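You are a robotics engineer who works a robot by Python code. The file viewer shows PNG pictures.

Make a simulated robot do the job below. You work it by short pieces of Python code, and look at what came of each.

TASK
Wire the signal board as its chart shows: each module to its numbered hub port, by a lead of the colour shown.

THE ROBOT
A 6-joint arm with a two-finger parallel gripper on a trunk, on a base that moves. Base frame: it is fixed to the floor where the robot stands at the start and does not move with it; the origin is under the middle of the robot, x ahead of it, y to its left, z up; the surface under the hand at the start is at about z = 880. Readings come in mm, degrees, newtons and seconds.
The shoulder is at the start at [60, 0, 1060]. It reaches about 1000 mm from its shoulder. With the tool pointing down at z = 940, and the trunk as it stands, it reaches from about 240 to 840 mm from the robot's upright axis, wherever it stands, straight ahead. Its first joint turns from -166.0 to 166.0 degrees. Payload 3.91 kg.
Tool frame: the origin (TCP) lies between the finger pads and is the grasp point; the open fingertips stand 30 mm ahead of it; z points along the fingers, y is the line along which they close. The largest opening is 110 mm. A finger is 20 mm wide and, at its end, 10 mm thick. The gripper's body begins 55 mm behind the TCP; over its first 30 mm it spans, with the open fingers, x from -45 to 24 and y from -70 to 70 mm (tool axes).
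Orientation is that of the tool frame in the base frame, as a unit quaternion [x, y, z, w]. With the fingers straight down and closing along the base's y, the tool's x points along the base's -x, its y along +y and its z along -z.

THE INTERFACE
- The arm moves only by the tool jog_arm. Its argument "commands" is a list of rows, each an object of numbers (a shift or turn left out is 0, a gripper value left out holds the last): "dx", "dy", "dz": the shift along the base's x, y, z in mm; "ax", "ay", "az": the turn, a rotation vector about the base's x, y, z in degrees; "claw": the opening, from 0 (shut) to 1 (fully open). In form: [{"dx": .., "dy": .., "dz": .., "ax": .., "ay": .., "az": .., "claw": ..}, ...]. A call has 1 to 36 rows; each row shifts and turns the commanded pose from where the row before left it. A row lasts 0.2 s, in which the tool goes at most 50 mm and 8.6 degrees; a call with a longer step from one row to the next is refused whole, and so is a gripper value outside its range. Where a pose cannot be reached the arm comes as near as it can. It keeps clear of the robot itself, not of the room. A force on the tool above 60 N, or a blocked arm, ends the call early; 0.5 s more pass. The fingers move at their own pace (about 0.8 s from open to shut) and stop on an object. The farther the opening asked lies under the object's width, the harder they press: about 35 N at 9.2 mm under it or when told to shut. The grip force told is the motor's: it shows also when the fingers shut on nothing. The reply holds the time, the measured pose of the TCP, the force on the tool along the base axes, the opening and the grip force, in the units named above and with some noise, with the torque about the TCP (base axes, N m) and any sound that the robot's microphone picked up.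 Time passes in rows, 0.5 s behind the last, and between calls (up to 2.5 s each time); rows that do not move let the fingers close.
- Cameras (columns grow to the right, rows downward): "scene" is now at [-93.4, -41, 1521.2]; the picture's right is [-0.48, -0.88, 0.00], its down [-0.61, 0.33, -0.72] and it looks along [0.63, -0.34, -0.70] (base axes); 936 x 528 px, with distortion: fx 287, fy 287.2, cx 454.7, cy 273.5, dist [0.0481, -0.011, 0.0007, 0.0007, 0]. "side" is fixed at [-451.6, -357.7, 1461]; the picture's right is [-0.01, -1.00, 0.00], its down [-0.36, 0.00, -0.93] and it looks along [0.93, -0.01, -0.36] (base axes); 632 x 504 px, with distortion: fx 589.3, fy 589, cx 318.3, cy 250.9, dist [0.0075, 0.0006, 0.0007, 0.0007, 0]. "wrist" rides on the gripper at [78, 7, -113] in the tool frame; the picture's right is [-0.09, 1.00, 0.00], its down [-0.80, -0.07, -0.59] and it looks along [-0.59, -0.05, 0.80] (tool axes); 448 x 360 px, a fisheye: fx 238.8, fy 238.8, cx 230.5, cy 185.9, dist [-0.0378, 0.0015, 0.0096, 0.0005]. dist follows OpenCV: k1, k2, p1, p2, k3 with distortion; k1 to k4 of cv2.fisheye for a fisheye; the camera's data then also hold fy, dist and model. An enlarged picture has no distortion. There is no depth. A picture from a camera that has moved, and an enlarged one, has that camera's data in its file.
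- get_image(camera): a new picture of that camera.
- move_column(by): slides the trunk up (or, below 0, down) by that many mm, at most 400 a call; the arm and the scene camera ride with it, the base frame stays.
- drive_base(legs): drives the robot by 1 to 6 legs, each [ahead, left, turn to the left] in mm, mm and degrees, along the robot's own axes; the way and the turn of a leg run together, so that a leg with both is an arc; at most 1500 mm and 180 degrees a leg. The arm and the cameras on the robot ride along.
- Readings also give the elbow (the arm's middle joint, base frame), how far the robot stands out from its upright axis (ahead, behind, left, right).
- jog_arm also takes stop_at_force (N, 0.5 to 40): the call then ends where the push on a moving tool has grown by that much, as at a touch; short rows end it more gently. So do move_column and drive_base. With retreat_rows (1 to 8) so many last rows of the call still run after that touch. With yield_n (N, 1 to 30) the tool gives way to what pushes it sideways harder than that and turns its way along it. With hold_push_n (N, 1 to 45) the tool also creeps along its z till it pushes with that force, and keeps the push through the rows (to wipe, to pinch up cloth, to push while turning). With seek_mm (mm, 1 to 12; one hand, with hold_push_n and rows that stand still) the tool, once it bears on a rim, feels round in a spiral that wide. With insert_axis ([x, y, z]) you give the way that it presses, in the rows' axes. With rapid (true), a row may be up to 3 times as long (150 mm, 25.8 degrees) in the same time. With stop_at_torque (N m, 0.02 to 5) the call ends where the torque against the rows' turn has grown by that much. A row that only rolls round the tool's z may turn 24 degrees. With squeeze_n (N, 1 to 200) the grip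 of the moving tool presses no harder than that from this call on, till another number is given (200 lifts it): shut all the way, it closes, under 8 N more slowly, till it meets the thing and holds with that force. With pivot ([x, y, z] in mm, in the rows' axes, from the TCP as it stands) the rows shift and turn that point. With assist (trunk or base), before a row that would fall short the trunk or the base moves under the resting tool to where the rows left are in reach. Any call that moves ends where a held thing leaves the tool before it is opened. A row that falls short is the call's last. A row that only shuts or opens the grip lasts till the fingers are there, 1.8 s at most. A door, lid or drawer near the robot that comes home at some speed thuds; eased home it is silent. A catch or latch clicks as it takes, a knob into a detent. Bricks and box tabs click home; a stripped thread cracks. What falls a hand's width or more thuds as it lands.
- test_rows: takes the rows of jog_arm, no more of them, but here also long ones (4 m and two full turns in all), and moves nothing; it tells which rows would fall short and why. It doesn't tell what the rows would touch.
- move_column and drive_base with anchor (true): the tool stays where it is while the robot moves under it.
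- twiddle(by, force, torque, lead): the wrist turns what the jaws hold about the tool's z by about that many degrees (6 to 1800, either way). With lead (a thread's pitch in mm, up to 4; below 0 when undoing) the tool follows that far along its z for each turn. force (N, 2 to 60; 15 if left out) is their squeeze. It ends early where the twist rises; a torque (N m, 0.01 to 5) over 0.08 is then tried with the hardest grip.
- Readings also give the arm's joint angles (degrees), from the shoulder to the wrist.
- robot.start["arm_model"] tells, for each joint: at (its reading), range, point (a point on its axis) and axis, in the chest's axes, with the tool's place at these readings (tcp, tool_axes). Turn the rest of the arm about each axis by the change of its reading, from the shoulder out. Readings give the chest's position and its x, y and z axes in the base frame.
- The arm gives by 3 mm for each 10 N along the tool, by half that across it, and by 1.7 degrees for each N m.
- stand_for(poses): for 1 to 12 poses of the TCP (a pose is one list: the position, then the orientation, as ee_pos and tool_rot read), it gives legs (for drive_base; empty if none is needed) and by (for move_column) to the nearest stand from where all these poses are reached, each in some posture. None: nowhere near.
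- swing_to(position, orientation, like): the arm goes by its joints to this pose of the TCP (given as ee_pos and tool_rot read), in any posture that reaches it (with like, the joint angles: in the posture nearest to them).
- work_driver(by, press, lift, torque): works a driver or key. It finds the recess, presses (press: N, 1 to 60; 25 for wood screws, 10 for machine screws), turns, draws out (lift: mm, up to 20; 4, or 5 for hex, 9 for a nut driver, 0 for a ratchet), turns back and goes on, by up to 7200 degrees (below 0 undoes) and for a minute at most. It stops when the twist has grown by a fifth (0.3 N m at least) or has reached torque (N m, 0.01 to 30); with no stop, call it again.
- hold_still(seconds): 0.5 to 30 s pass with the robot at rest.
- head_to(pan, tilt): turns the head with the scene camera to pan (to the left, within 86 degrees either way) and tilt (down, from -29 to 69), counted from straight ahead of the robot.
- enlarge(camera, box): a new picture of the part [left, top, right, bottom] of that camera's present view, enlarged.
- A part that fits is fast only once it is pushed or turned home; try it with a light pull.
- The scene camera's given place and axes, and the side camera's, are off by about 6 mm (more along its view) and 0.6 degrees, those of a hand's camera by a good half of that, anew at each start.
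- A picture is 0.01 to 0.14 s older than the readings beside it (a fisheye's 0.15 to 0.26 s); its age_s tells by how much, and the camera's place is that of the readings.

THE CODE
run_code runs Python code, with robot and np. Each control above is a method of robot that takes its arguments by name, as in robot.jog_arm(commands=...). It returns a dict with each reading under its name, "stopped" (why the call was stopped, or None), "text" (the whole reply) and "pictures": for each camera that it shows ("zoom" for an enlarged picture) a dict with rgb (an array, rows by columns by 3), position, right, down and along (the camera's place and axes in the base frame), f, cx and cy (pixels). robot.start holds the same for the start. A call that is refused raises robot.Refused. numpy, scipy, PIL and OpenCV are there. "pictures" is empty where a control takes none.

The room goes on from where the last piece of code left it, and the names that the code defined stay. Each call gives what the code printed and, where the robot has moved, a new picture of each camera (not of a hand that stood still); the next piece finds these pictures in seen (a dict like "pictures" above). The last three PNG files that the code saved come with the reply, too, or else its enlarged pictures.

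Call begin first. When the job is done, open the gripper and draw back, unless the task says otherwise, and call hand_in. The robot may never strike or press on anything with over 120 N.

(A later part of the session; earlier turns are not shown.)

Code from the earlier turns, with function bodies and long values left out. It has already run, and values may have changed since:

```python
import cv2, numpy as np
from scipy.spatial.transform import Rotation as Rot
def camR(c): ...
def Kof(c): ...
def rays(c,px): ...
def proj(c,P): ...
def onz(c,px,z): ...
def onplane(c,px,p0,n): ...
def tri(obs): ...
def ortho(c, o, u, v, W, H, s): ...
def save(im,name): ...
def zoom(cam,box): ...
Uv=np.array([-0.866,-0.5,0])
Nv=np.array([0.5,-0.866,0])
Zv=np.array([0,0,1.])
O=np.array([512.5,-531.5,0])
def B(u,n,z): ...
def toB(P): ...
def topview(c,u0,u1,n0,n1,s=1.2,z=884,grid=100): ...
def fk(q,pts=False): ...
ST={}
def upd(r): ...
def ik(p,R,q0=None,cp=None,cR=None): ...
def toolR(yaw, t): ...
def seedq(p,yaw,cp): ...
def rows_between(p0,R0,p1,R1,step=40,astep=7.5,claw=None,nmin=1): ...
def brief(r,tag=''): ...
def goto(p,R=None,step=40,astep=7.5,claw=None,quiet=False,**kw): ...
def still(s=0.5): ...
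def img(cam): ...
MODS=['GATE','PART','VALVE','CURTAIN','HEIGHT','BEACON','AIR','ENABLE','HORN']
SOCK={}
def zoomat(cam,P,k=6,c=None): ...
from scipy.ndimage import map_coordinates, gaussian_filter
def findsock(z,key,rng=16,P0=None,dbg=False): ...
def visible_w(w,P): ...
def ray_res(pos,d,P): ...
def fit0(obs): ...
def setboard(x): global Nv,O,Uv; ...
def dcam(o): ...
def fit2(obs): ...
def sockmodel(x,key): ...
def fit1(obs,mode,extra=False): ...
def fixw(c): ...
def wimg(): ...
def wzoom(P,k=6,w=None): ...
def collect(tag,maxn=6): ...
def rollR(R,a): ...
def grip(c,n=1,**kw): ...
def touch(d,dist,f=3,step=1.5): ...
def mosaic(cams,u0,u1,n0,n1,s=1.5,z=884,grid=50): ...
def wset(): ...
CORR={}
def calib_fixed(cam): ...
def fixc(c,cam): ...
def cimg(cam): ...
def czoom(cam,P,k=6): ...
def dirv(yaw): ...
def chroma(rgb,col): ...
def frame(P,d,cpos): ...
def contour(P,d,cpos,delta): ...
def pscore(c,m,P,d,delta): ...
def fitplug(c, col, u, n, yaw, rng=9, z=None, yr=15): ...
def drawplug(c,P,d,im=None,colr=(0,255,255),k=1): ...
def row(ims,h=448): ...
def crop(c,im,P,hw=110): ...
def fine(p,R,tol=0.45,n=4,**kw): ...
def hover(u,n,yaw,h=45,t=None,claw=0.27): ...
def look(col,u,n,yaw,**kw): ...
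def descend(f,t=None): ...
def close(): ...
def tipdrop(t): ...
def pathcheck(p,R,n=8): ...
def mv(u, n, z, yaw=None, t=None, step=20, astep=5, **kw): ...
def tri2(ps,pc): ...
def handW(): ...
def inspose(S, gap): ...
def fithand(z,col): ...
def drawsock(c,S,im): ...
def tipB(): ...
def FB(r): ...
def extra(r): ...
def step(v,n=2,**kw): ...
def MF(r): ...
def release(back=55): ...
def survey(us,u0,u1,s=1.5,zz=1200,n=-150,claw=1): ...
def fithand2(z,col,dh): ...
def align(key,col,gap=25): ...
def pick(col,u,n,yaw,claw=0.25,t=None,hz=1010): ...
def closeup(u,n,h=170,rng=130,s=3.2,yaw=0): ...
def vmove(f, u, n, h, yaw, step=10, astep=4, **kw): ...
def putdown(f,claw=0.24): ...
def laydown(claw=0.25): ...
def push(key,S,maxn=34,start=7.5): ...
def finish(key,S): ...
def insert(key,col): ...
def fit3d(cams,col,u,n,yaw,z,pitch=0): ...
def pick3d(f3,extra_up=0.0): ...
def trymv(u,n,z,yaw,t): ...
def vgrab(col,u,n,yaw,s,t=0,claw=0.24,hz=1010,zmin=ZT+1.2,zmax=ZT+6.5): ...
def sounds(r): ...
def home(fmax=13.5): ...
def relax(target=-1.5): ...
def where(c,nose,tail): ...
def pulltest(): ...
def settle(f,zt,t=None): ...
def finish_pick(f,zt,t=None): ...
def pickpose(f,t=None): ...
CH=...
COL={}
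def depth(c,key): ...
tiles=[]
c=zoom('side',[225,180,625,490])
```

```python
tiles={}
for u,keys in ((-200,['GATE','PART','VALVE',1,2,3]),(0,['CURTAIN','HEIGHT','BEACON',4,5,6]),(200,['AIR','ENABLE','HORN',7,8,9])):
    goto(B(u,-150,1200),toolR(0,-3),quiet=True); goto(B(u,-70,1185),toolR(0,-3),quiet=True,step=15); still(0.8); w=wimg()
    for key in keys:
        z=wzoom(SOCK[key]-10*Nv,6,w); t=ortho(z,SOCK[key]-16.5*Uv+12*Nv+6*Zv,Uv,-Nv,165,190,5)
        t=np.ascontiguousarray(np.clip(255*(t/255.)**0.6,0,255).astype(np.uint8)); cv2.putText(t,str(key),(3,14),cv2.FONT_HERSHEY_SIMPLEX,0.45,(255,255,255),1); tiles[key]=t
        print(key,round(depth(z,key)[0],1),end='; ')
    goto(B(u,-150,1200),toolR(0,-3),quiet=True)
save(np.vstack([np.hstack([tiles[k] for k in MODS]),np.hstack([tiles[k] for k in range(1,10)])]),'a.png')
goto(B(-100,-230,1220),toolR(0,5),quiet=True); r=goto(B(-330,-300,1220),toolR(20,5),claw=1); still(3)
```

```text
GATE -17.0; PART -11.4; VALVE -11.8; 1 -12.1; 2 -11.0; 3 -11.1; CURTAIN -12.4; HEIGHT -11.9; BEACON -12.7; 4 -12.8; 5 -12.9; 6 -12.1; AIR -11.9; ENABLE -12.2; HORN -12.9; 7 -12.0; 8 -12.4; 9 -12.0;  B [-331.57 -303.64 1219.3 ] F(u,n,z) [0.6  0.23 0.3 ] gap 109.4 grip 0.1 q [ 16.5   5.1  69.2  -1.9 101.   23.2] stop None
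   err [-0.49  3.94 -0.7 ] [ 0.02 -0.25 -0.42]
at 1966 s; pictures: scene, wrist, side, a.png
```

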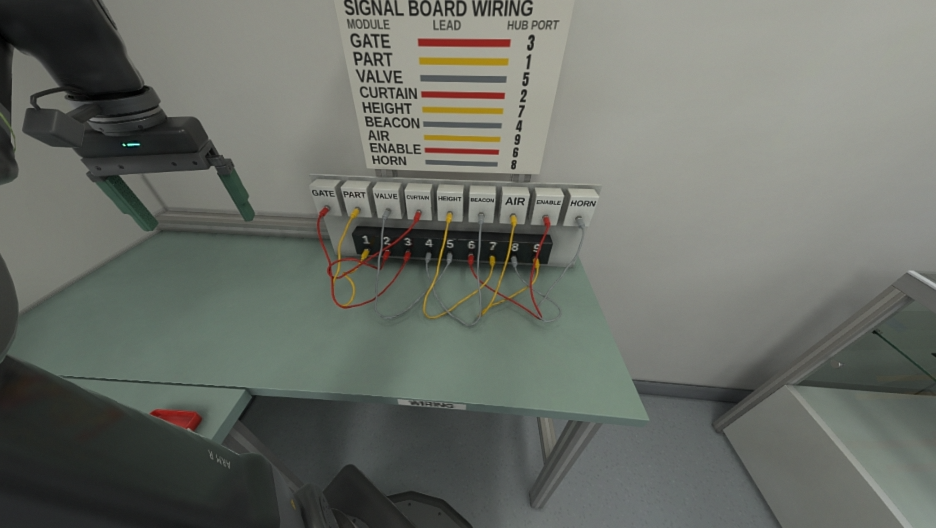

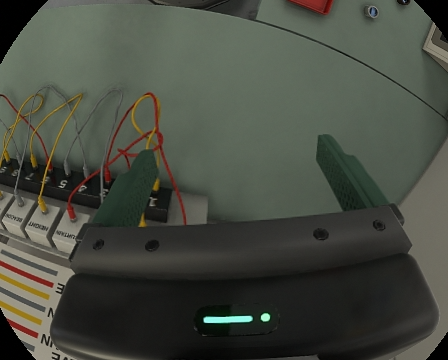

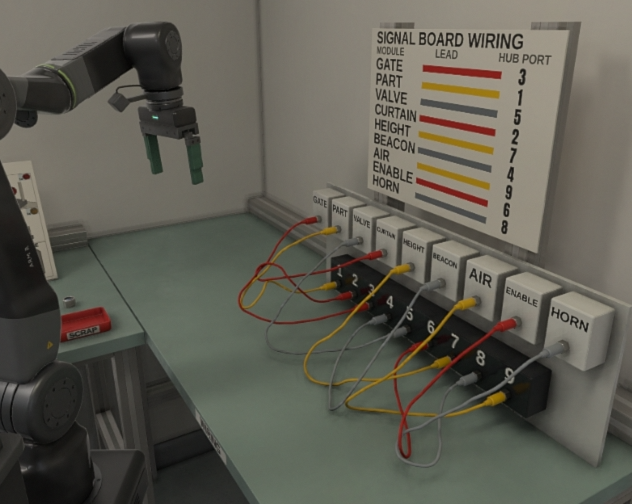

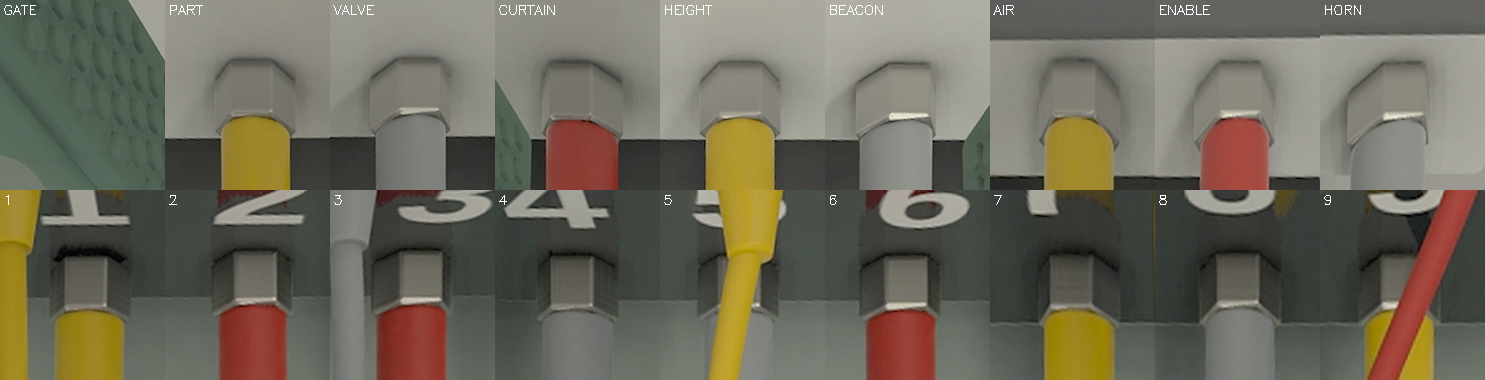

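```python
calib_fixed_old=CORR['scene'].copy()
cS=fixc(zoom('scene',[295,170,615,350]),'scene'); cD=fixc(zoom('side',[225,180,625,490]),'side')
PL={'GATE':([(118,200),(107,235),(110,290),(135,360),(157,410),(165,480),(168,550),(190,592),(225,602),(290,590),(350,563),(420,500),(470,430),(488,395)],
            [(200,116),(165,135),(135,175),(108,215),(75,255),(42,292),(37,320),(60,350),(130,373),(220,368),(290,350),(325,338)]),
    'PART':([(255,208),(230,250),(200,320),(195,400),(188,460),(175,500),(170,550),(205,593),(245,575),(260,525),(245,480),(215,455),(250,445),(295,392)],
            [(245,142),(195,153),(145,187),(115,220),(75,265),(48,300),(47,333),(75,322),(100,285),(108,266),(140,280),(190,295),(245,283)]),
    'CURT':([(532,220),(500,262),(430,325),(360,368),(290,410),(200,468),(165,465),(150,440),(175,405),(250,390),(310,410),(365,432),(392,395)],
            [(360,206),(300,228),(200,250),(130,260),(90,264),(78,245),(105,222),(145,238),(165,265),(200,300),(240,318),(282,310)])}
def dens(p,n):
    p=np.array(p,float); s=np.r_[0,np.cumsum(np.linalg.norm(np.diff(p,axis=0),axis=1))]; t=np.linspace(0,s[-1],n); return np.c_[np.interp(t,s,p[:,0]),np.interp(t,s,p[:,1])]
CAB={}
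for k,(a,b) in PL.items():
    ra=rays(cS,dens(a,120)/1.5); rb=rays(cD,dens(b,120)/1.6); w_=cD['position']-cS['position']
    cr=np.cross(ra[:,None],rb[None]); D=np.abs(cr@w_)/np.linalg.norm(cr,axis=2)
    C=np.full((121,121),1e9); C[0,0]=0
    for i in range(120):
        for j in range(120): C[i+1,j+1]=D[i,j]+min(C[i,j],C[i,j+1]+1.5,C[i+1,j]+1.5)
    i=j=120; path=[]
    while i>0 and j>0:
        path.append((i-1,j-1)); m=np.argmin([C[i-1,j-1],C[i-1,j]+1.5,C[i,j-1]+1.5]); i,j=(i-1,j-1) if m==0 else ((i-1,j) if m==1 else (i,j-1))
    A=dens(a,120)/1.5; Bp=dens(b,120)/1.6
    CAB[k]=np.array([tri([(cS,A[i]),(cD,Bp[j])])[0] for i,j in path[::-1]])
    print(k,'len',round(np.linalg.norm(np.diff(CAB[k][::5],axis=0),axis=1).sum())); print(toB(CAB[k][::11]).round(0).tolist())
```

```text
GATE len 482
[[-312.0, -40.0, 1064.0], [-300.0, -87.0, 1051.0], [-279.0, -124.0, 1031.0], [-253.0, -160.0, 1016.0], [-239.0, -194.0, 997.0], [-230.0, -224.0, 977.0], [-218.0, -223.0, 945.0], [-186.0, -212.0, 940.0], [-166.0, -180.0, 928.0], [-144.0, -146.0, 932.0], [-130.0, -108.0, 933.0], [-118.0, -70.0, 940.0]]
PART len 463
[[-231.0, -44.0, 1066.0], [-227.0, -90.0, 1067.0], [-232.0, -123.0, 1051.0], [-230.0, -153.0, 1032.0], [-228.0, -178.0, 1012.0], [-233.0, -200.0, 988.0], [-230.0, -220.0, 966.0], [-204.0, -228.0, 959.0], [-191.0, -208.0, 977.0], [-207.0, -183.0, 993.0], [-237.0, -136.0, 966.0], [-241.0, -92.0, 940.0], [-231.0, -52.0, 944.0]]
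CURT len 479
[[-78.0, -41.0, 1064.0], [-92.0, -71.0, 1052.0], [-117.0, -97.0, 1038.0], [-144.0, -119.0, 1026.0], [-173.0, -137.0, 1013.0], [-200.0, -158.0, 1003.0], [-225.0, -181.0, 995.0], [-251.0, -174.0, 1006.0], [-231.0, -150.0, 1013.0], [-195.0, -149.0, 1015.0], [-167.0, -140.0, 994.0], [-170.0, -103.0, 959.0], [-171.0, -58.0, 945.0]]
at 1966 s; pictures: 2642_zoom.png, 2643_zoom.png
```

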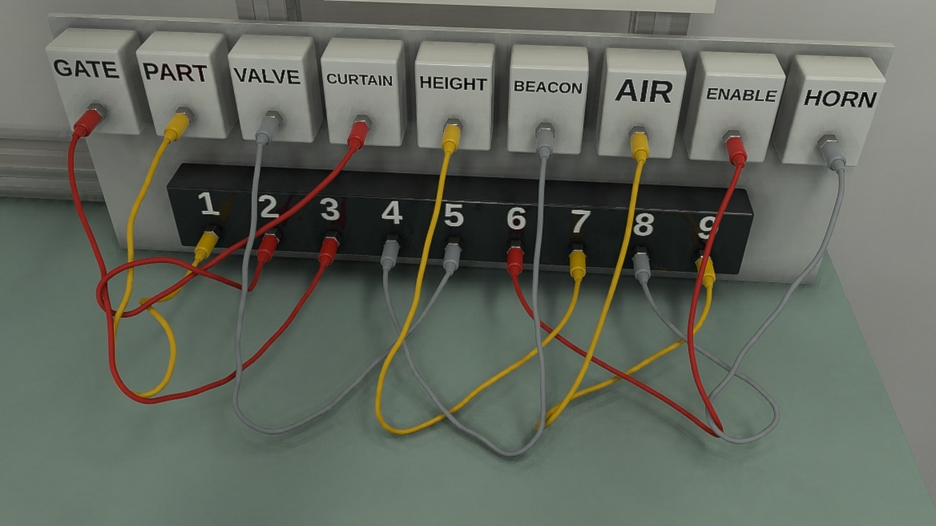

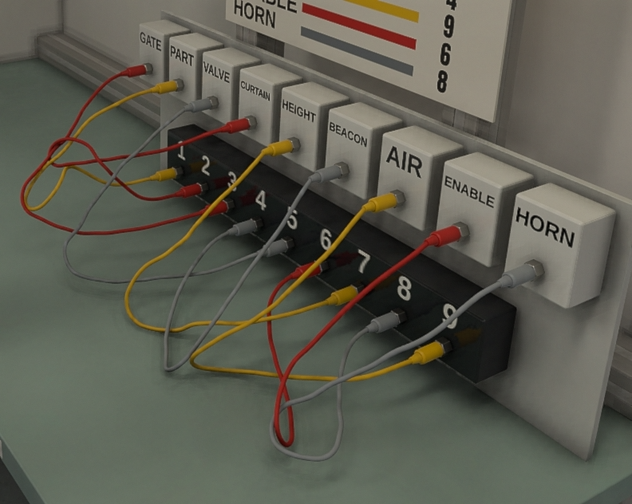

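```python
OBP=[CAB['GATE'],CAB['PART'][:-22],CAB['CURT']]
for k in ['GATE','PART','VALVE','CURTAIN',2,3]:
    a=np.linspace(0,2*np.pi,8,endpoint=False)
    OBP.append(np.array([SOCK[k]-Nv*s_+7*(Uv*np.cos(x)+Zv*np.sin(x)) for s_ in(5,20,35,46) for x in a]))
def boxpts(u0,u1,n0,n1,z0,z1,st=12):
    g=np.stack(np.meshgrid(*[np.linspace(a,b,max(2,int((b-a)/st)+1)) for a,b in((u0,u1),(n0,n1),(z0,z1))]),-1).reshape(-1,3); return O+g[:,:1]*Uv+g[:,1:2]*Nv+g[:,2:]*Zv
HARD=np.vstack([boxpts(-263,-100,0,50,912,1005),boxpts(-346,-100,0,50,1038,1132),boxpts(-362,-100,50,56,880,1140,15),boxpts(-700,-150,-350,100,879,880,15),boxpts(-700,-362,110,115,880,1200,25)])
SOFT=np.vstack(OBP)
BOX=[((-17,-66,-75),(17,66,-50)),((-26,-67,-103),(26,67,-70)),((-47,-24,-100),(-15,24,-53)),((-40,-40,-160),(40,40,-100)),((62,-20,-145),(108,26,-98)),((30,-12,-175),(100,18,-125)),((-55,-62,-260),(55,62,-160))]
FING=[((-12,-33,-55),(12,33,0))]
def clear(p,R,pts,boxes):
    q=(pts-p)@R; return min(np.linalg.norm(np.maximum(0,np.maximum(np.array(a)-q,q-np.array(b))),axis=1).min() for a,b in boxes)
def gpose(rho,t,flip):
    R=Rot.from_rotvec(Nv*np.radians(rho)).as_matrix()@toolR(0,t)
    if flip: R=R@np.diag([-1.,-1,1])
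    return SOCK[1]-Nv*24.5-R@np.array([0,0,21.]),R
res=[]
for flip in(0,1):
    for rho in range(-100,101,5):
        for t in range(20,66,5):
            p,R=gpose(rho,t,flip)
            if R[:,2]@Uv<0.2: continue
            h=clear(p,R,HARD,BOX+FING); s_=clear(p,R,SOFT,BOX+FING)
            if h>8 and s_>5:
                s2=min(clear(p-R[:,2]*b,R,SOFT,BOX+FING) for b in(25,50,80,120)); res.append((min(h,s_,s2),h,s_,s2,rho,t,flip))
res.sort(reverse=True)
def allik(p,R):
    out=[]
    for j5 in(-120,-60,0,60,120):
        for j6 in(-80,80):
            for j7 in(-120,0,120):
                q,e=ik(p,R,np.array([30,50,70,j5,j6,j7.]))
                if e<0.5 and not any(np.abs(q-o).max()<2 for o in out): out.append(q)
    return out
for x in res[:8]:
    p,R=gpose(*x[4:]); print(np.round(x,0),[q.round(0).tolist() for q in allik(p,R)])
print(len(res)); print([np.round(x,0).tolist() for x in res if x[6]==0][:5])
```

```text
Traceback (most recent call last):
  File "code94", line 33
    q,e=ik(p,R,np.array([30,50,70,j5,j6,j7.]))
                                           ^
SyntaxError: invalid syntax
at 1966 s; pictures: none, as the robot has not moved
```

```python
OBP=[CAB['GATE'],CAB['PART'][:-22],CAB['CURT']]
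for k in ['GATE','PART','VALVE','CURTAIN',2,3]:
    a=np.linspace(0,2*np.pi,8,endpoint=False)
    OBP.append(np.array([SOCK[k]-Nv*s_+7*(Uv*np.cos(x)+Zv*np.sin(x)) for s_ in(5,20,35,46) for x in a]))
def boxpts(u0,u1,n0,n1,z0,z1,st=12):
    g=np.stack(np.meshgrid(*[np.linspace(a,b,max(2,int((b-a)/st)+1)) for a,b in((u0,u1),(n0,n1),(z0,z1))]),-1).reshape(-1,3); return O+g[:,:1]*Uv+g[:,1:2]*Nv+g[:,2:]*Zv
HARD=np.vstack([boxpts(-263,-100,0,50,912,1005),boxpts(-346,-100,0,50,1038,1132),boxpts(-362,-100,50,56,880,1140,15),boxpts(-700,-150,-350,100,879,880,15),boxpts(-700,-362,110,115,880,1200,25)])
SOFT=np.vstack(OBP)
BOX=[((-17,-66,-75),(17,66,-50)),((-26,-67,-103),(26,67,-70)),((-47,-24,-100),(-15,24,-53)),((-40,-40,-160),(40,40,-100)),((62,-20,-145),(108,26,-98)),((30,-12,-175),(100,18,-125)),((-55,-62,-260),(55,62,-160))]
FING=[((-12,-33,-55),(12,33,0))]
def clear(p,R,pts,boxes):
    q=(pts-p)@R; return min(np.linalg.norm(np.maximum(0,np.maximum(np.array(a)-q,q-np.array(b))),axis=1).min() for a,b in boxes)
def gpose(rho,t,flip):
    R=Rot.from_rotvec(Nv*np.radians(rho)).as_matrix()@toolR(0,t)
    if flip: R=R@np.diag([-1.,-1,1])
    return SOCK[1]-Nv*24.5-R@np.array([0,0,21.]),R
res=[]
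for flip in(0,1):
    for rho in range(-100,101,5):
        for t in range(20,66,5):
            p,R=gpose(rho,t,flip)
            if R[:,2]@Uv<0.2: continue
            h=clear(p,R,HARD,BOX+FING); s_=clear(p,R,SOFT,BOX+FING)
            if h>5 and s_>3:
                s2=min(clear(p-R[:,2]*b,R,SOFT,BOX+FING) for b in(25,50,80,120)); res.append((min(h,s_,s2),h,s_,s2,rho,t,flip))
res.sort(reverse=True)
def allik(p,R):
    out=[]
    for j5 in(-120,-60,0,60,120):
        for j6 in(-80,80):
            for j7 in(-120,0,120):
                q,e=ik(p,R,np.array([30,50,70,j5,j6,j7],float))
                if e<0.5 and not any(np.abs(q-o).max()<2 for o in out): out.append(q)
    return out
for x in res[:8]:
    p,R=gpose(*x[4:]); print(np.round(x,0),[q.round(0).tolist() for q in allik(p,R)])
print(len(res)); print([np.round(x,0).tolist() for x in res if x[6]==0][:5])
```

```text
[ 14.  14.  19.  20. -75.  20.   1.] [[27.0, 55.0, 77.0, -72.0, 89.0, -132.0], [31.0, 53.0, 60.0, 106.0, -92.0, 29.0]]
[ 14.  14.  19.  20. -75.  20.   0.] [[27.0, 55.0, 77.0, -72.0, 89.0, 48.0], [31.0, 53.0, 60.0, 106.0, -92.0, -151.0]]
[ 13.  13.  15.  15. -75.  25.   1.] [[27.0, 53.0, 81.0, -76.0, 85.0, -129.0], [30.0, 51.0, 64.0, 104.0, -88.0, 32.0]]
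[ 13.  13.  15.  15. -75.  25.   0.] [[27.0, 53.0, 81.0, -76.0, 85.0, 51.0], [30.0, 51.0, 64.0, 104.0, -88.0, -148.0]]
[ 12.  13.  12.  13. -75.  30.   1.] [[28.0, 52.0, 86.0, -80.0, 81.0, -126.0], [30.0, 49.0, 68.0, 101.0, -83.0, 34.0]]
[ 12.  13.  12.  13. -75.  30.   0.] [[28.0, 52.0, 86.0, -80.0, 81.0, 54.0], [30.0, 49.0, 68.0, 101.0, -83.0, -146.0]]
[ 11.  12.  11.  11. -75.  35.   1.] [[28.0, 50.0, 90.0, -85.0, 78.0, -122.0], [30.0, 48.0, 72.0, 98.0, -79.0, 37.0]]
[ 11.  12.  11.  11. -75.  35.   0.] [[28.0, 50.0, 90.0, -85.0, 78.0, 58.0], [30.0, 48.0, 72.0, 98.0, -79.0, -143.0]]
45
[[14.0, 14.0, 19.0, 20.0, -75.0, 20.0, 0.0], [13.0, 13.0, 15.0, 15.0, -75.0, 25.0, 0.0], [12.0, 13.0, 12.0, 13.0, -75.0, 30.0, 0.0], [11.0, 12.0, 11.0, 11.0, -75.0, 35.0, 0.0], [10.0, 20.0, 10.0, 10.0, -70.0, 20.0, 0.0]]
at 1966 s; pictures: none, as the robot has not moved
```

```python
pG,RG=gpose(-73,20,0); print(clear(pG,RG,HARD,BOX+FING),clear(pG,RG,SOFT,BOX+FING))
pB=pG-RG[:,2]*170; pU=pB+150*Zv-50*Nv
print(toB(pG),toB(pB),toB(pU))
goto(B(-430,-220,1170),toolR(0,15),quiet=True,claw=0.28)
print(pathcheck(pU,RG,16)); print(robot.test_rows(commands=rows_between(ST['p'],ST['R'],pU,RG,60,10)+rows_between(pU,RG,pB,RG,60,10)+rows_between(pB,RG,pG,RG,60,10))['text'][:300])
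q,e=pathcheck(pU,RG,16); assert e<1
goto(pU,RG,step=12,astep=4)
goto(pB,RG,step=10)
goto(pG-RG[:,2]*45,RG,step=5,stop_at_force=4); still()
z=wzoom(SOCK[1]-20*Nv,5); s=czoom('side',SOCK[1]-50*Uv-40*Nv,3.5)
save(row([drawplug(z,SOCK[1]-11*Nv,Nv),s['rgb']]),'a.png')
```

```text
17.42086821449864 15.454060689933653
[-250.84  -31.68  947.15] [-403.61  -89.83  993.85] [-403.61 -139.83 1143.85]
(array([  8.94,  43.65,  61.63, -64.82, 113.05,  30.79]), np.float64(7.346937688649036e-11))
every row is in reach
 B [-403.48 -140.87 1142.7 ] F(u,n,z) [-0.79 -0.35  0.8 ] gap 31.4 grip 0.1 q [  9.   43.4  61.8 -64.5 113.2  30.8] stop None
   err [-0.64  0.84 -1.15] [ 0.3  -0.08 -0.35]
 B [-402.1  -90.9  993.8] F(u,n,z) [ 0.68 -0.63  0.  ] gap 31.4 grip 0.0 q [ 12.2  55.6  64.4 -62.  103.7  43.3] stop None
   err [-1.84  0.16 -0.05] [ 0.05 -0.01 -0.19]
 B [-291.9   -44.95  957.9 ] F(u,n,z) [ 0.12  0.4  -0.1 ] gap 31.4 grip 0.1 q [ 23.1  53.9  74.9 -67.9  91.5  47.3] stop None
   err [ 1.61 -1.52 -1.61] [ 0.07 -0.01  0.43]
at 1982 s; pictures: scene, wrist, side, a.png
```

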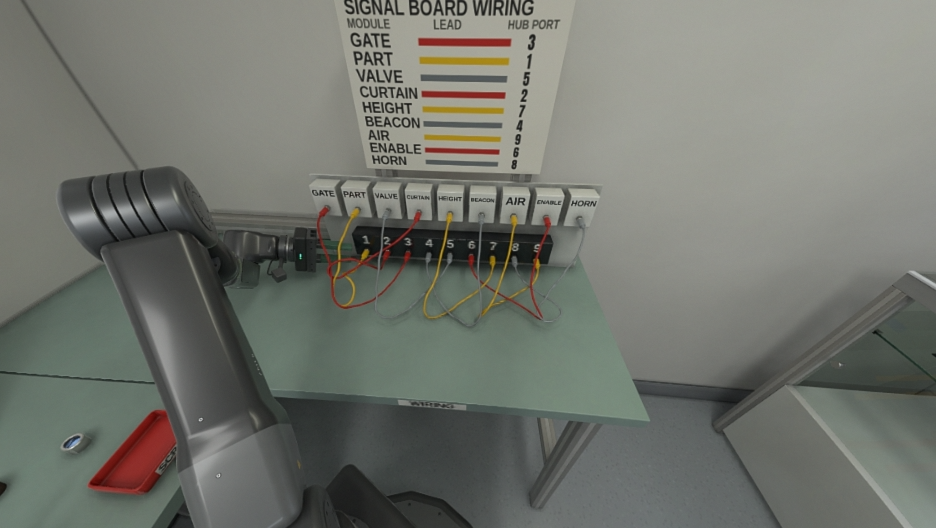

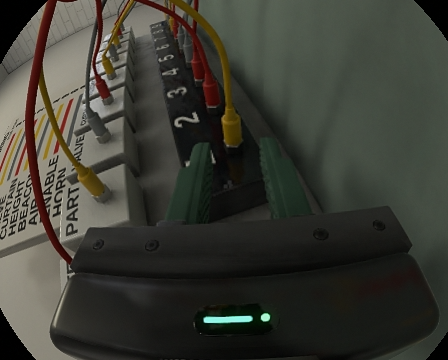

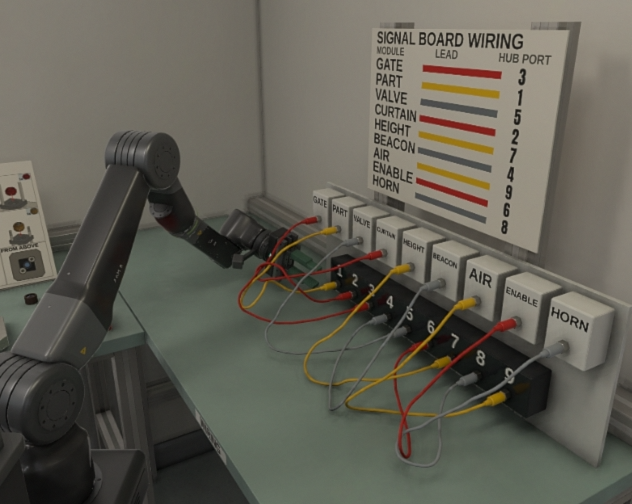

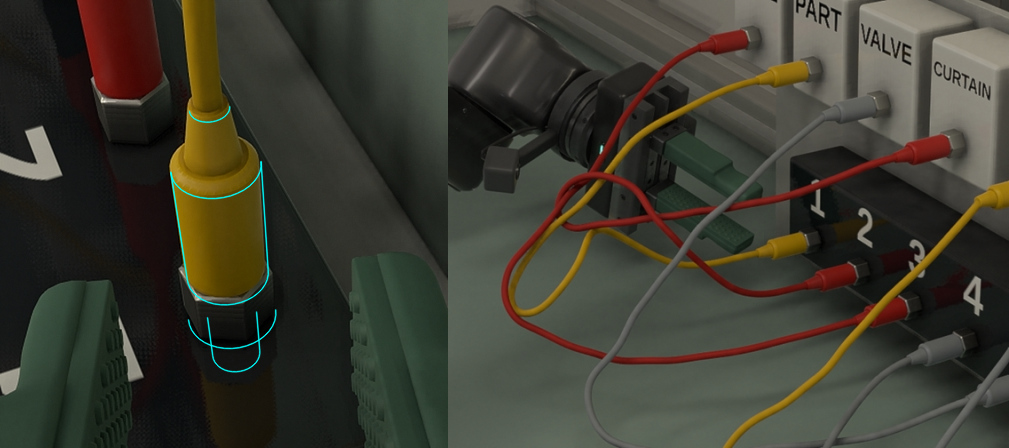

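```python
import inspect
print(toB(pG), RG, toB(ST['p']))
r=goto(pG,RG,step=4,stop_at_force=4)
print(r['text'] if isinstance(r,dict) and 'text' in r else r)
```

```text
[-250.84  -31.68  947.15] [[-0.76  0.25 -0.6 ]
 [ 0.64  0.15 -0.75]
 [-0.1  -0.96 -0.27]] [-291.81  -45.    957.9 ]
 B [-249.72  -31.55  946.5 ] F(u,n,z) [-0.56 -0.37 -0.5 ] gap 31.4 grip 0.1 q [ 27.3  53.9  77.4 -70.5  88.   49. ] stop None
   err [-0.9  -0.68 -0.65] [-0.22 -0.28 -0.09]
time_s: 1984.9
ee_pos: [692.3, -370.8, 946.5]
tool_rot: [0.306, 0.737, -0.578, -0.168]
ft_force: [0.3, 0.6, -0.5]
ft_torque: [0.02, -0.02, 0.01]
finger_gap: 31.4
grip_force: 0.1
joint angles: [27.3, 53.9, 0.0, 77.4, -70.5, 88.0, 49.0]
elbow: [578.9, -69.1, 1233.1]
joints allow a turn about the tool's z of: [120.0, -220.0]
trunk travel left (down, up): [-355.0, 185.0]
robot x, y, heading: [231.7, 74.4, 0.1]
stands out: [643.0, 280.0, 280.0, 479.0]
chest position: [236.1, 73.9, 939.2]
chest axes: [[1.0, 0.0033, -0.0014], [-0.0033, 1.0, 0.0012], [0.0014, -0.0012, 1.0]]
head pan, tilt: [-55.0, 40.1]
at 1985 s; pictures: scene, wrist, side
```

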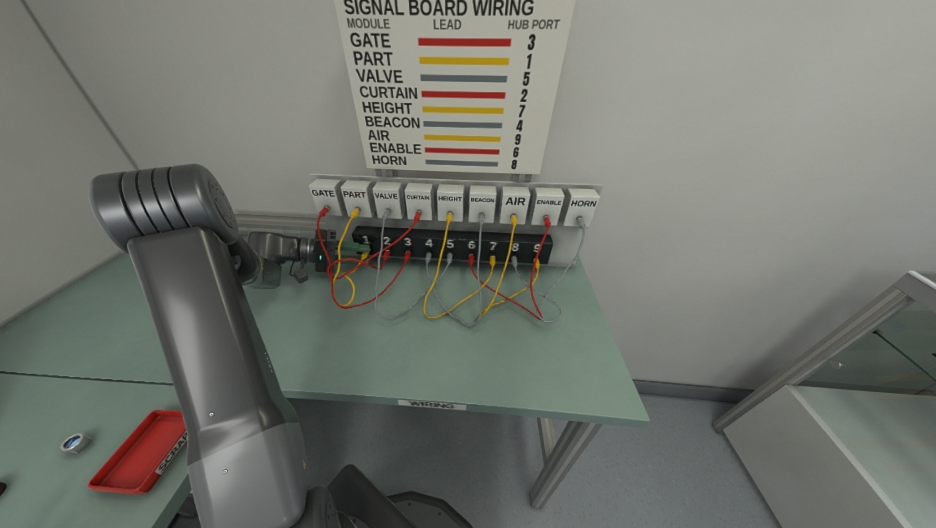

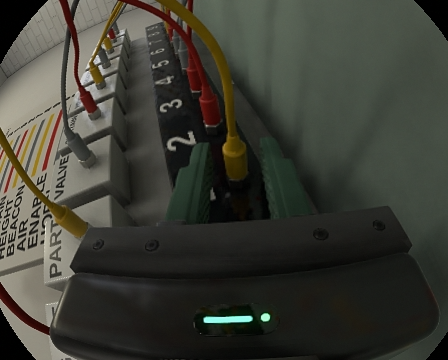

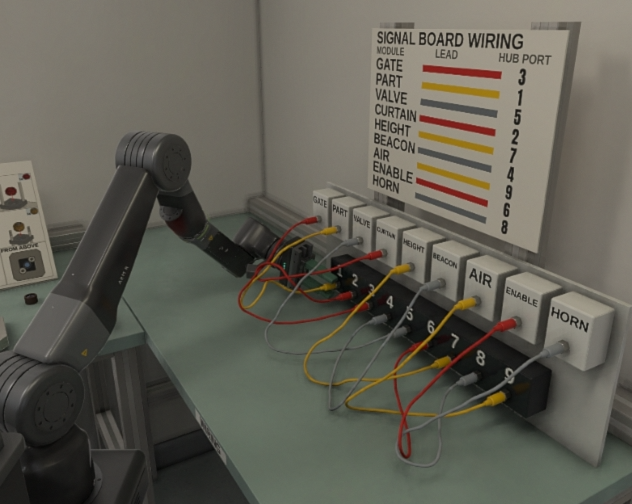

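```python
print(fine(pG,RG)); r=still(0.6); brief(r)
c=wzoom(SOCK[1]-20*Nv,4)
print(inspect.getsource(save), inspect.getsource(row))
print(toB(SOCK[1]))
c2=czoom('side',SOCK[1]-15*Nv,6)
print(depth(c2,1))
from PIL import Image
Image.fromarray(c['rgb']).save('a.png'); Image.fromarray(c2['rgb']).save('b.png')
```

```text
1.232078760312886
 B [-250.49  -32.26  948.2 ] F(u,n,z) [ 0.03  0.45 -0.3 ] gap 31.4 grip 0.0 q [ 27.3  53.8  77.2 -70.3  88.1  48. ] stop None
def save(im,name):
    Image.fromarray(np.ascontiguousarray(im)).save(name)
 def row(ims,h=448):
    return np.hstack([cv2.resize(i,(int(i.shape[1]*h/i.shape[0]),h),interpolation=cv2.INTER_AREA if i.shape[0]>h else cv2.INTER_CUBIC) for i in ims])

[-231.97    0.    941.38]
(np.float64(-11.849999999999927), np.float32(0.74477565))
at 1988 s; pictures: scene, wrist, side, a.png, b.png
```

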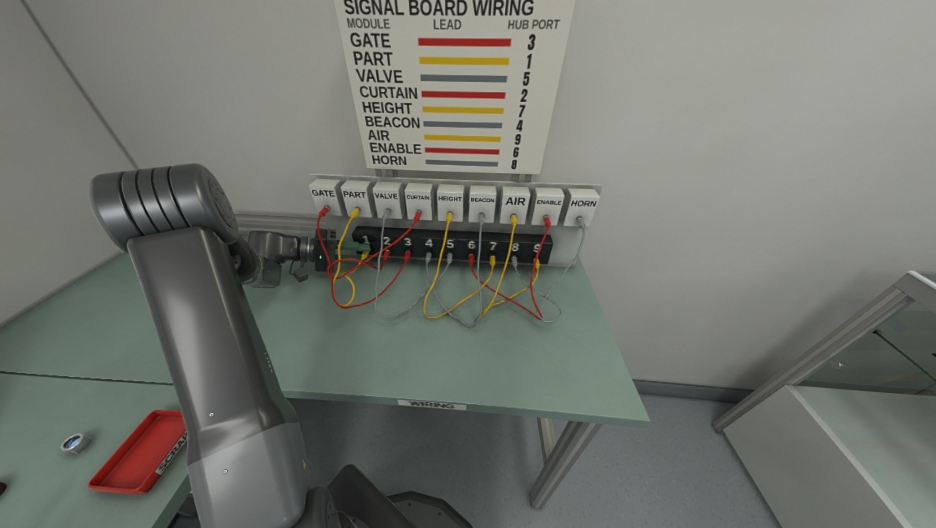

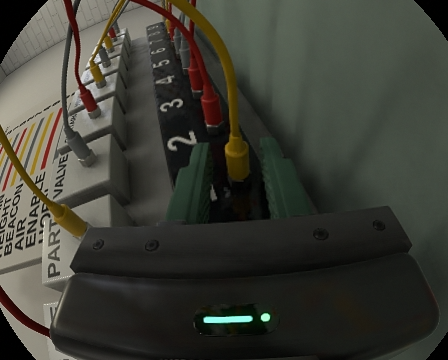

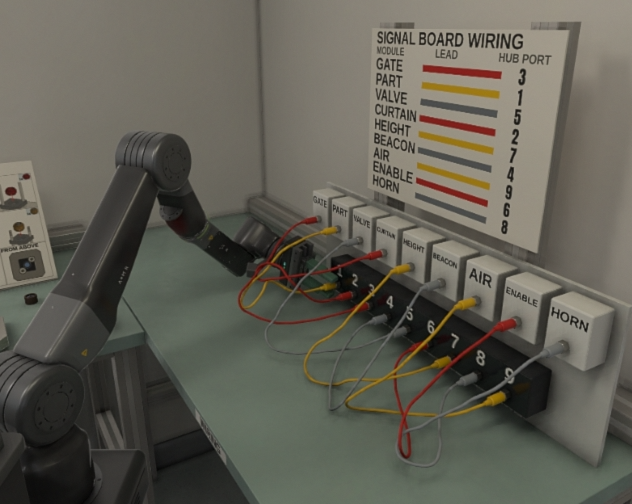

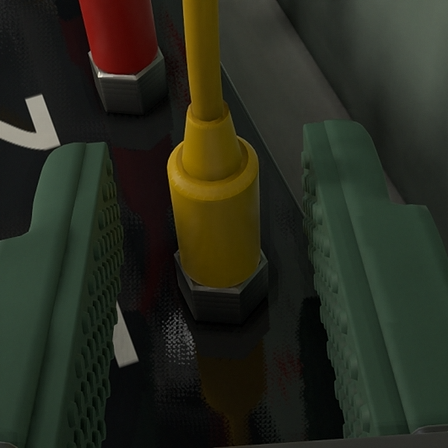

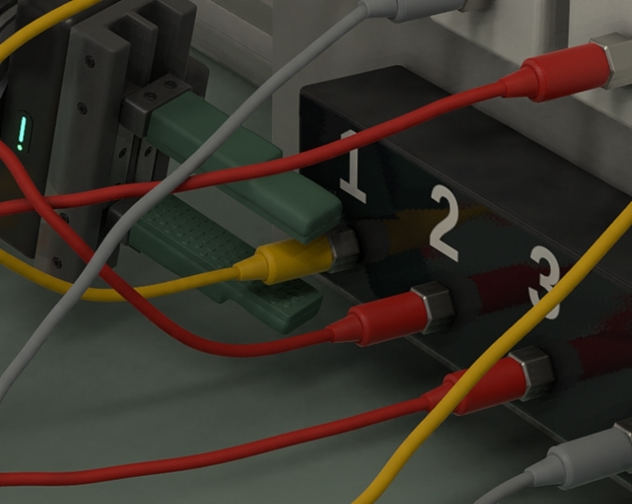

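```python
r=close(); r=still(0.6); brief(r); print(MF(r), r['ft_torque'])
c2=czoom('side',SOCK[1]-15*Nv,6); c=wzoom(SOCK[1]-20*Nv,4)
save(c['rgb'],'a.png'); save(c2['rgb'],'b.png')
```

```text
closed B [-250.78  -31.97  947.9 ] F(u,n,z) [-0.48  0.17 -0.7 ] gap 12.3 grip 35.0 q [ 27.3  53.9  77.1 -70.2  88.1  47.8] stop None
 B [-250.78  -31.97  947.9 ] F(u,n,z) [-0.05 -1.48  0.1 ] gap 12.3 grip 35.0 q [ 27.3  53.9  77.1 -70.2  88.1  47.8] stop None
[-0.26 -0.92  0.28] [0.03, 0.02, -0.01]
at 1990 s; pictures: scene, wrist, side, a.png, b.png
```

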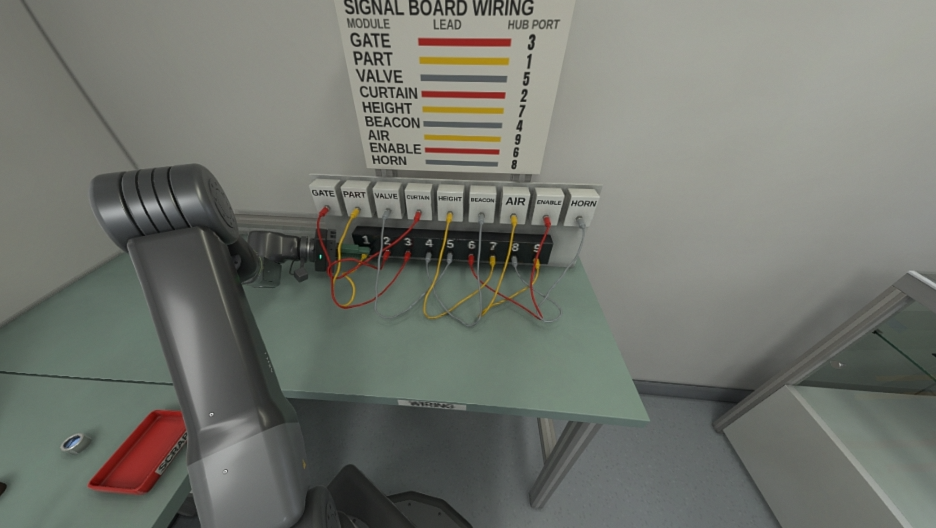

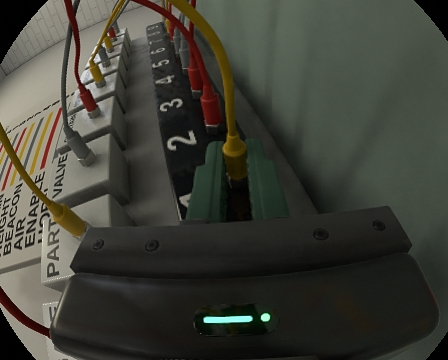

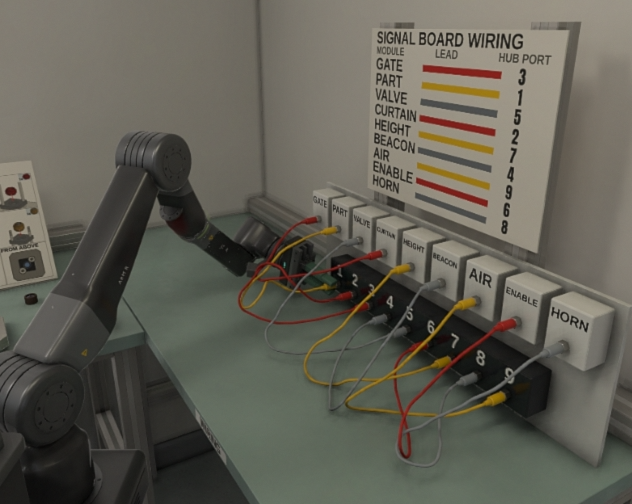

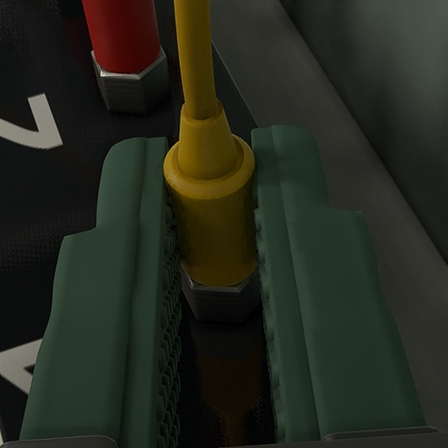

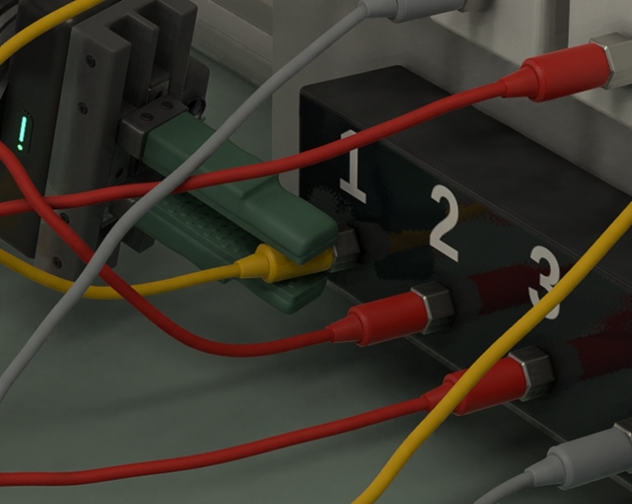

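```python
for i in range(12):
    r=step(Nv*0.8,2); F=(MF(r)+FB(r))/2
    print(i, np.round(toB(ST['p']),2), np.round(F,1), r['ft_torque'], ''.join(sounds(r)))
    if F[1]<-13.5 or abs(F[0])>8 or abs(F[2])>8: break
c2=czoom('side',SOCK[1]-15*Nv,6); print(depth(c2,1))
c=wzoom(SOCK[1]-15*Nv,6)
save(c['rgb'],'a.png'); save(c2['rgb'],'b.png')
```

```text
0 [-250.78  -31.97  947.9 ] [-1.1 -3.7  0. ] [0.05, -0.03, -0.03] 
1 [-250.78  -31.97  947.9 ] [-1.6 -4.9 -0.1] [0.08, -0.02, -0.04] 
2 [-250.69  -32.02  947.7 ] [-0.2 -7.4  0. ] [0.04, 0.02, -0.13] 
3 [-249.49  -30.76  946.9 ] [-0.9 -8.8 -0.1] [0.17, 0.03, -0.17] 
4 [-249.44  -30.67  946.9 ] [-0.1 -9.5  0.2] [0.19, 0.02, -0.13] 
5 [-249.37  -30.36  946.7 ] [-1.8 -9.7 -0.6] [0.07, 0.0, -0.13] 
6 [-249.46  -30.31  946.8 ] [ -1.  -11.   -0.2] [0.14, 0.02, -0.14] 
7 [-249.54  -30.26  946.7 ] [ -0.3 -13.8  -0.2] [0.11, 0.05, -0.18] 
(np.float64(-10.69999999999991), np.float32(0.43146557))
at 1995 s; pictures: scene, wrist, side, a.png, b.png
```

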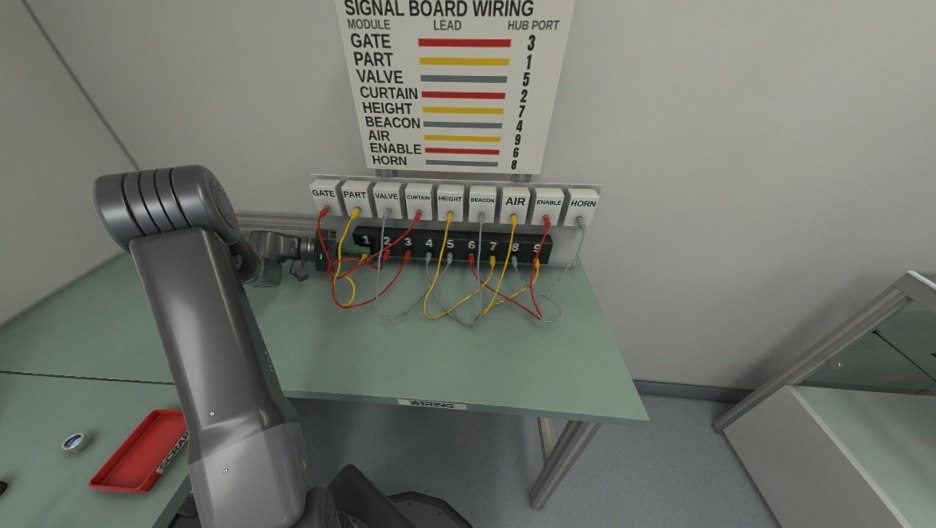

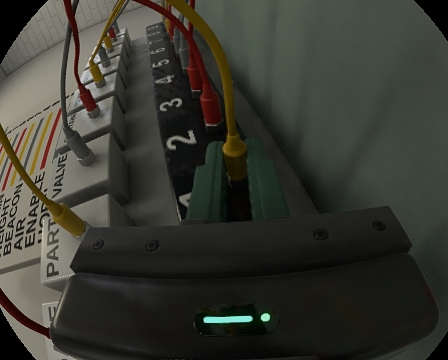

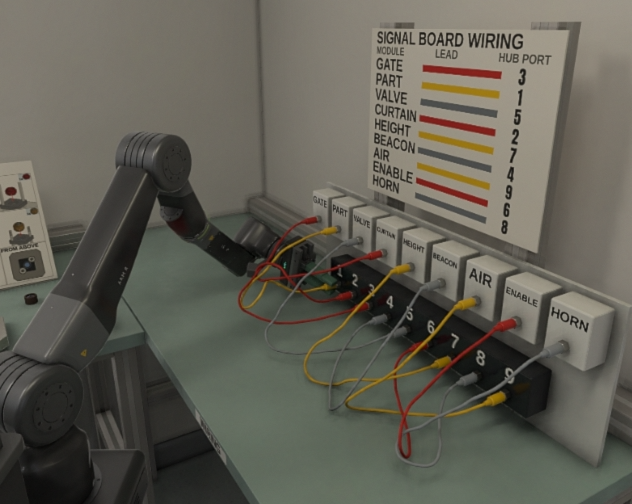

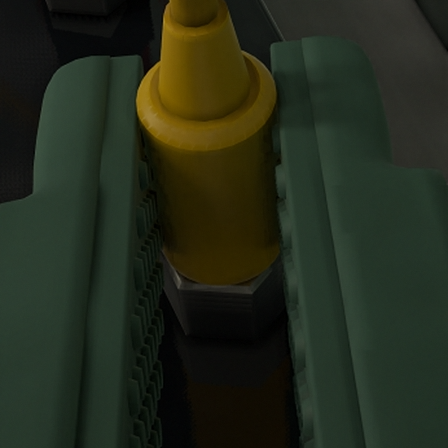

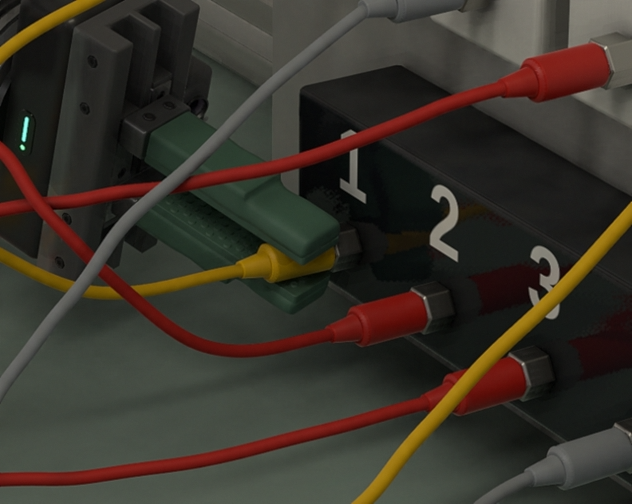

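```python
for i in range(2):
    r=step(Nv*0.7,2); F=(MF(r)+FB(r))/2
    print(i, np.round(toB(ST['p']),2), np.round(F,1), r['ft_torque'], ''.join(sounds(r)))
F=relax(-3.0); print('relaxed',F, toB(ST['p']))
r=grip(0.28,1); r=grip(0.28,2); brief(r)
r=still(0.6); brief(r)
c2=czoom('side',SOCK[1]-15*Nv,6); print(depth(c2,1))
c=wzoom(SOCK[1]-15*Nv,5)
save(c['rgb'],'a.png'); save(c2['rgb'],'b.png')
```

```text
0 [-249.63  -30.21  946.8 ] [  0.  -16.6  -0.6] [0.15, 0.02, -0.27] 
1 [-249.72  -30.16  946.9 ] [  0.3 -19.1   0.2] [0.21, -0.01, -0.26] 
relaxed [-1.08 -2.75  0.22] [-249.29  -30.41  946.7 ]
 B [-249.74  -29.8   948.7 ] F(u,n,z) [0.72 0.04 0.3 ] gap 30.1 grip 0.1 q [ 27.5  53.8  77.2 -70.5  87.7  47.9] stop None
 B [-249.79  -29.89  948.8 ] F(u,n,z) [-0.79 -0.35  0.4 ] gap 30.1 grip 0.1 q [ 27.5  53.8  77.2 -70.5  87.7  47.9] stop None
(np.float64(-10.599999999999909), np.float32(0.6603194))
at 2003 s; pictures: scene, wrist, side, a.png, b.png
```

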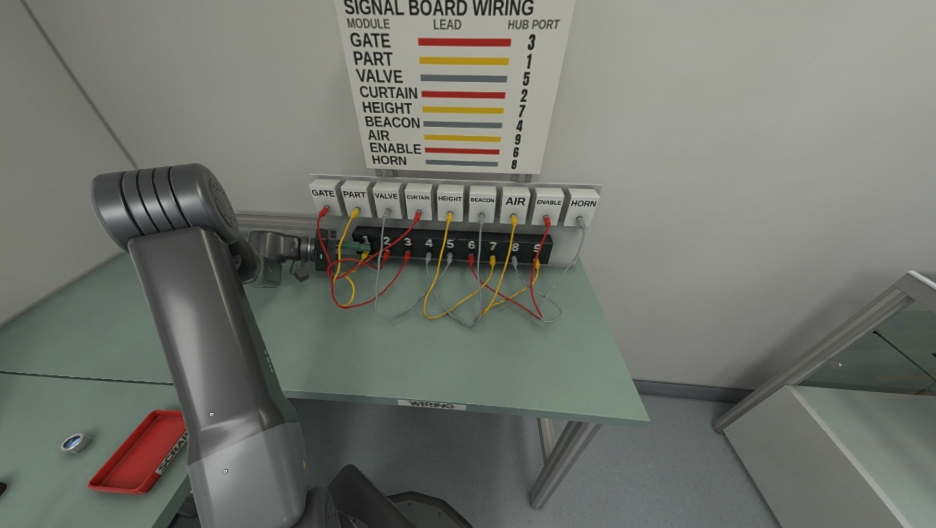

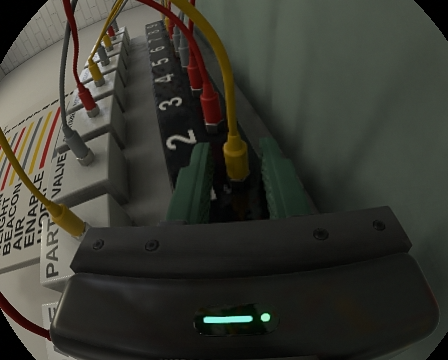

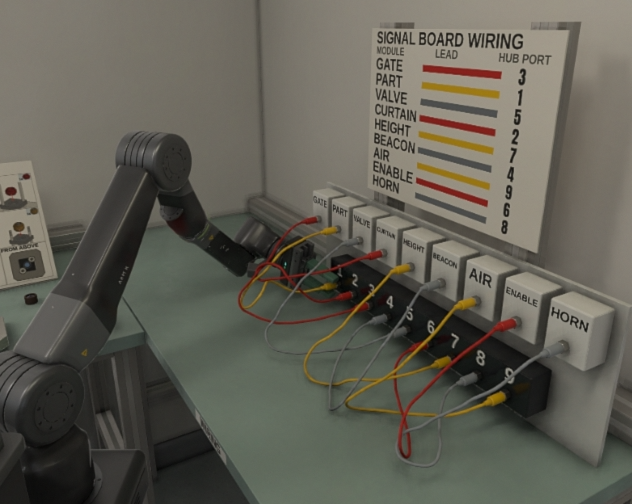

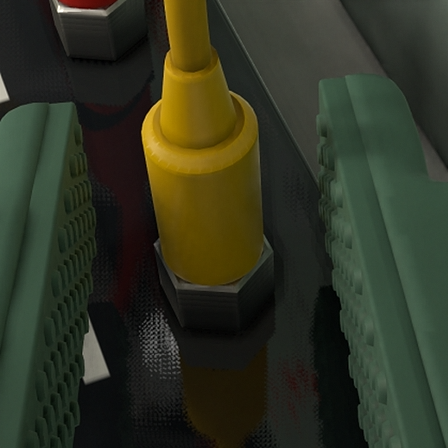

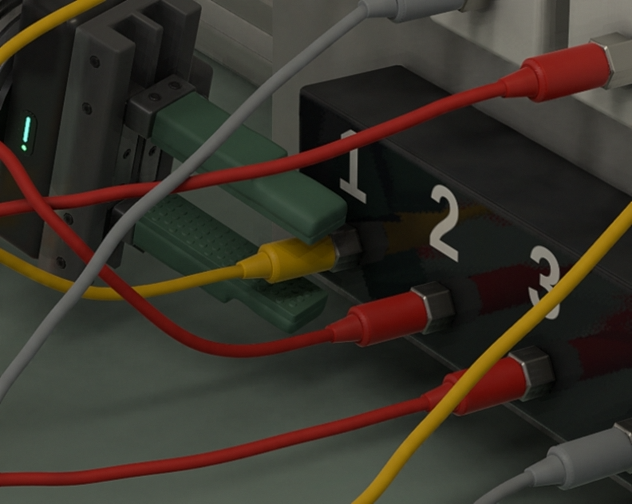

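```python
r=goto(pG-RG[:,2]*45,RG,step=5,stop_at_force=3)
if not r['stopped']:
    r=goto(pB,RG,step=5,stop_at_force=3)
print(toB(pB),toB(pU))
w=wimg()
ims=[wzoom(SOCK[k]-12*Nv,6,w)['rgb'] for k in (1,2,3)]
ims2=[wzoom(SOCK[k]-12*Nv,6,w)['rgb'] for k in MODS[:3]]
save(np.vstack([row(ims),row(ims2)]),'a.png')
```

```text
B [-291.72  -47.6   959.4 ] F(u,n,z) [-0.38  0.34 -0.6 ] gap 30.1 grip 0.2 q [ 22.9  53.9  74.9 -67.6  92.1  47.8] stop None
   err [ 0.11  0.68 -0.11] [-0.12 -0.21 -0.13]
 B [-402.99  -89.45  996.8 ] F(u,n,z) [-0.04 -1.25 -0.6 ] gap 30.1 grip 0.1 q [ 12.2  55.6  64.1 -62.1 103.9  43.4] stop None
   err [-0.34 -0.64  2.95] [-0.12 -0.21 -0.13]
[-403.61  -89.83  993.85] [-403.61 -139.83 1143.85]
at 2011 s; pictures: scene, wrist, side, a.png
```

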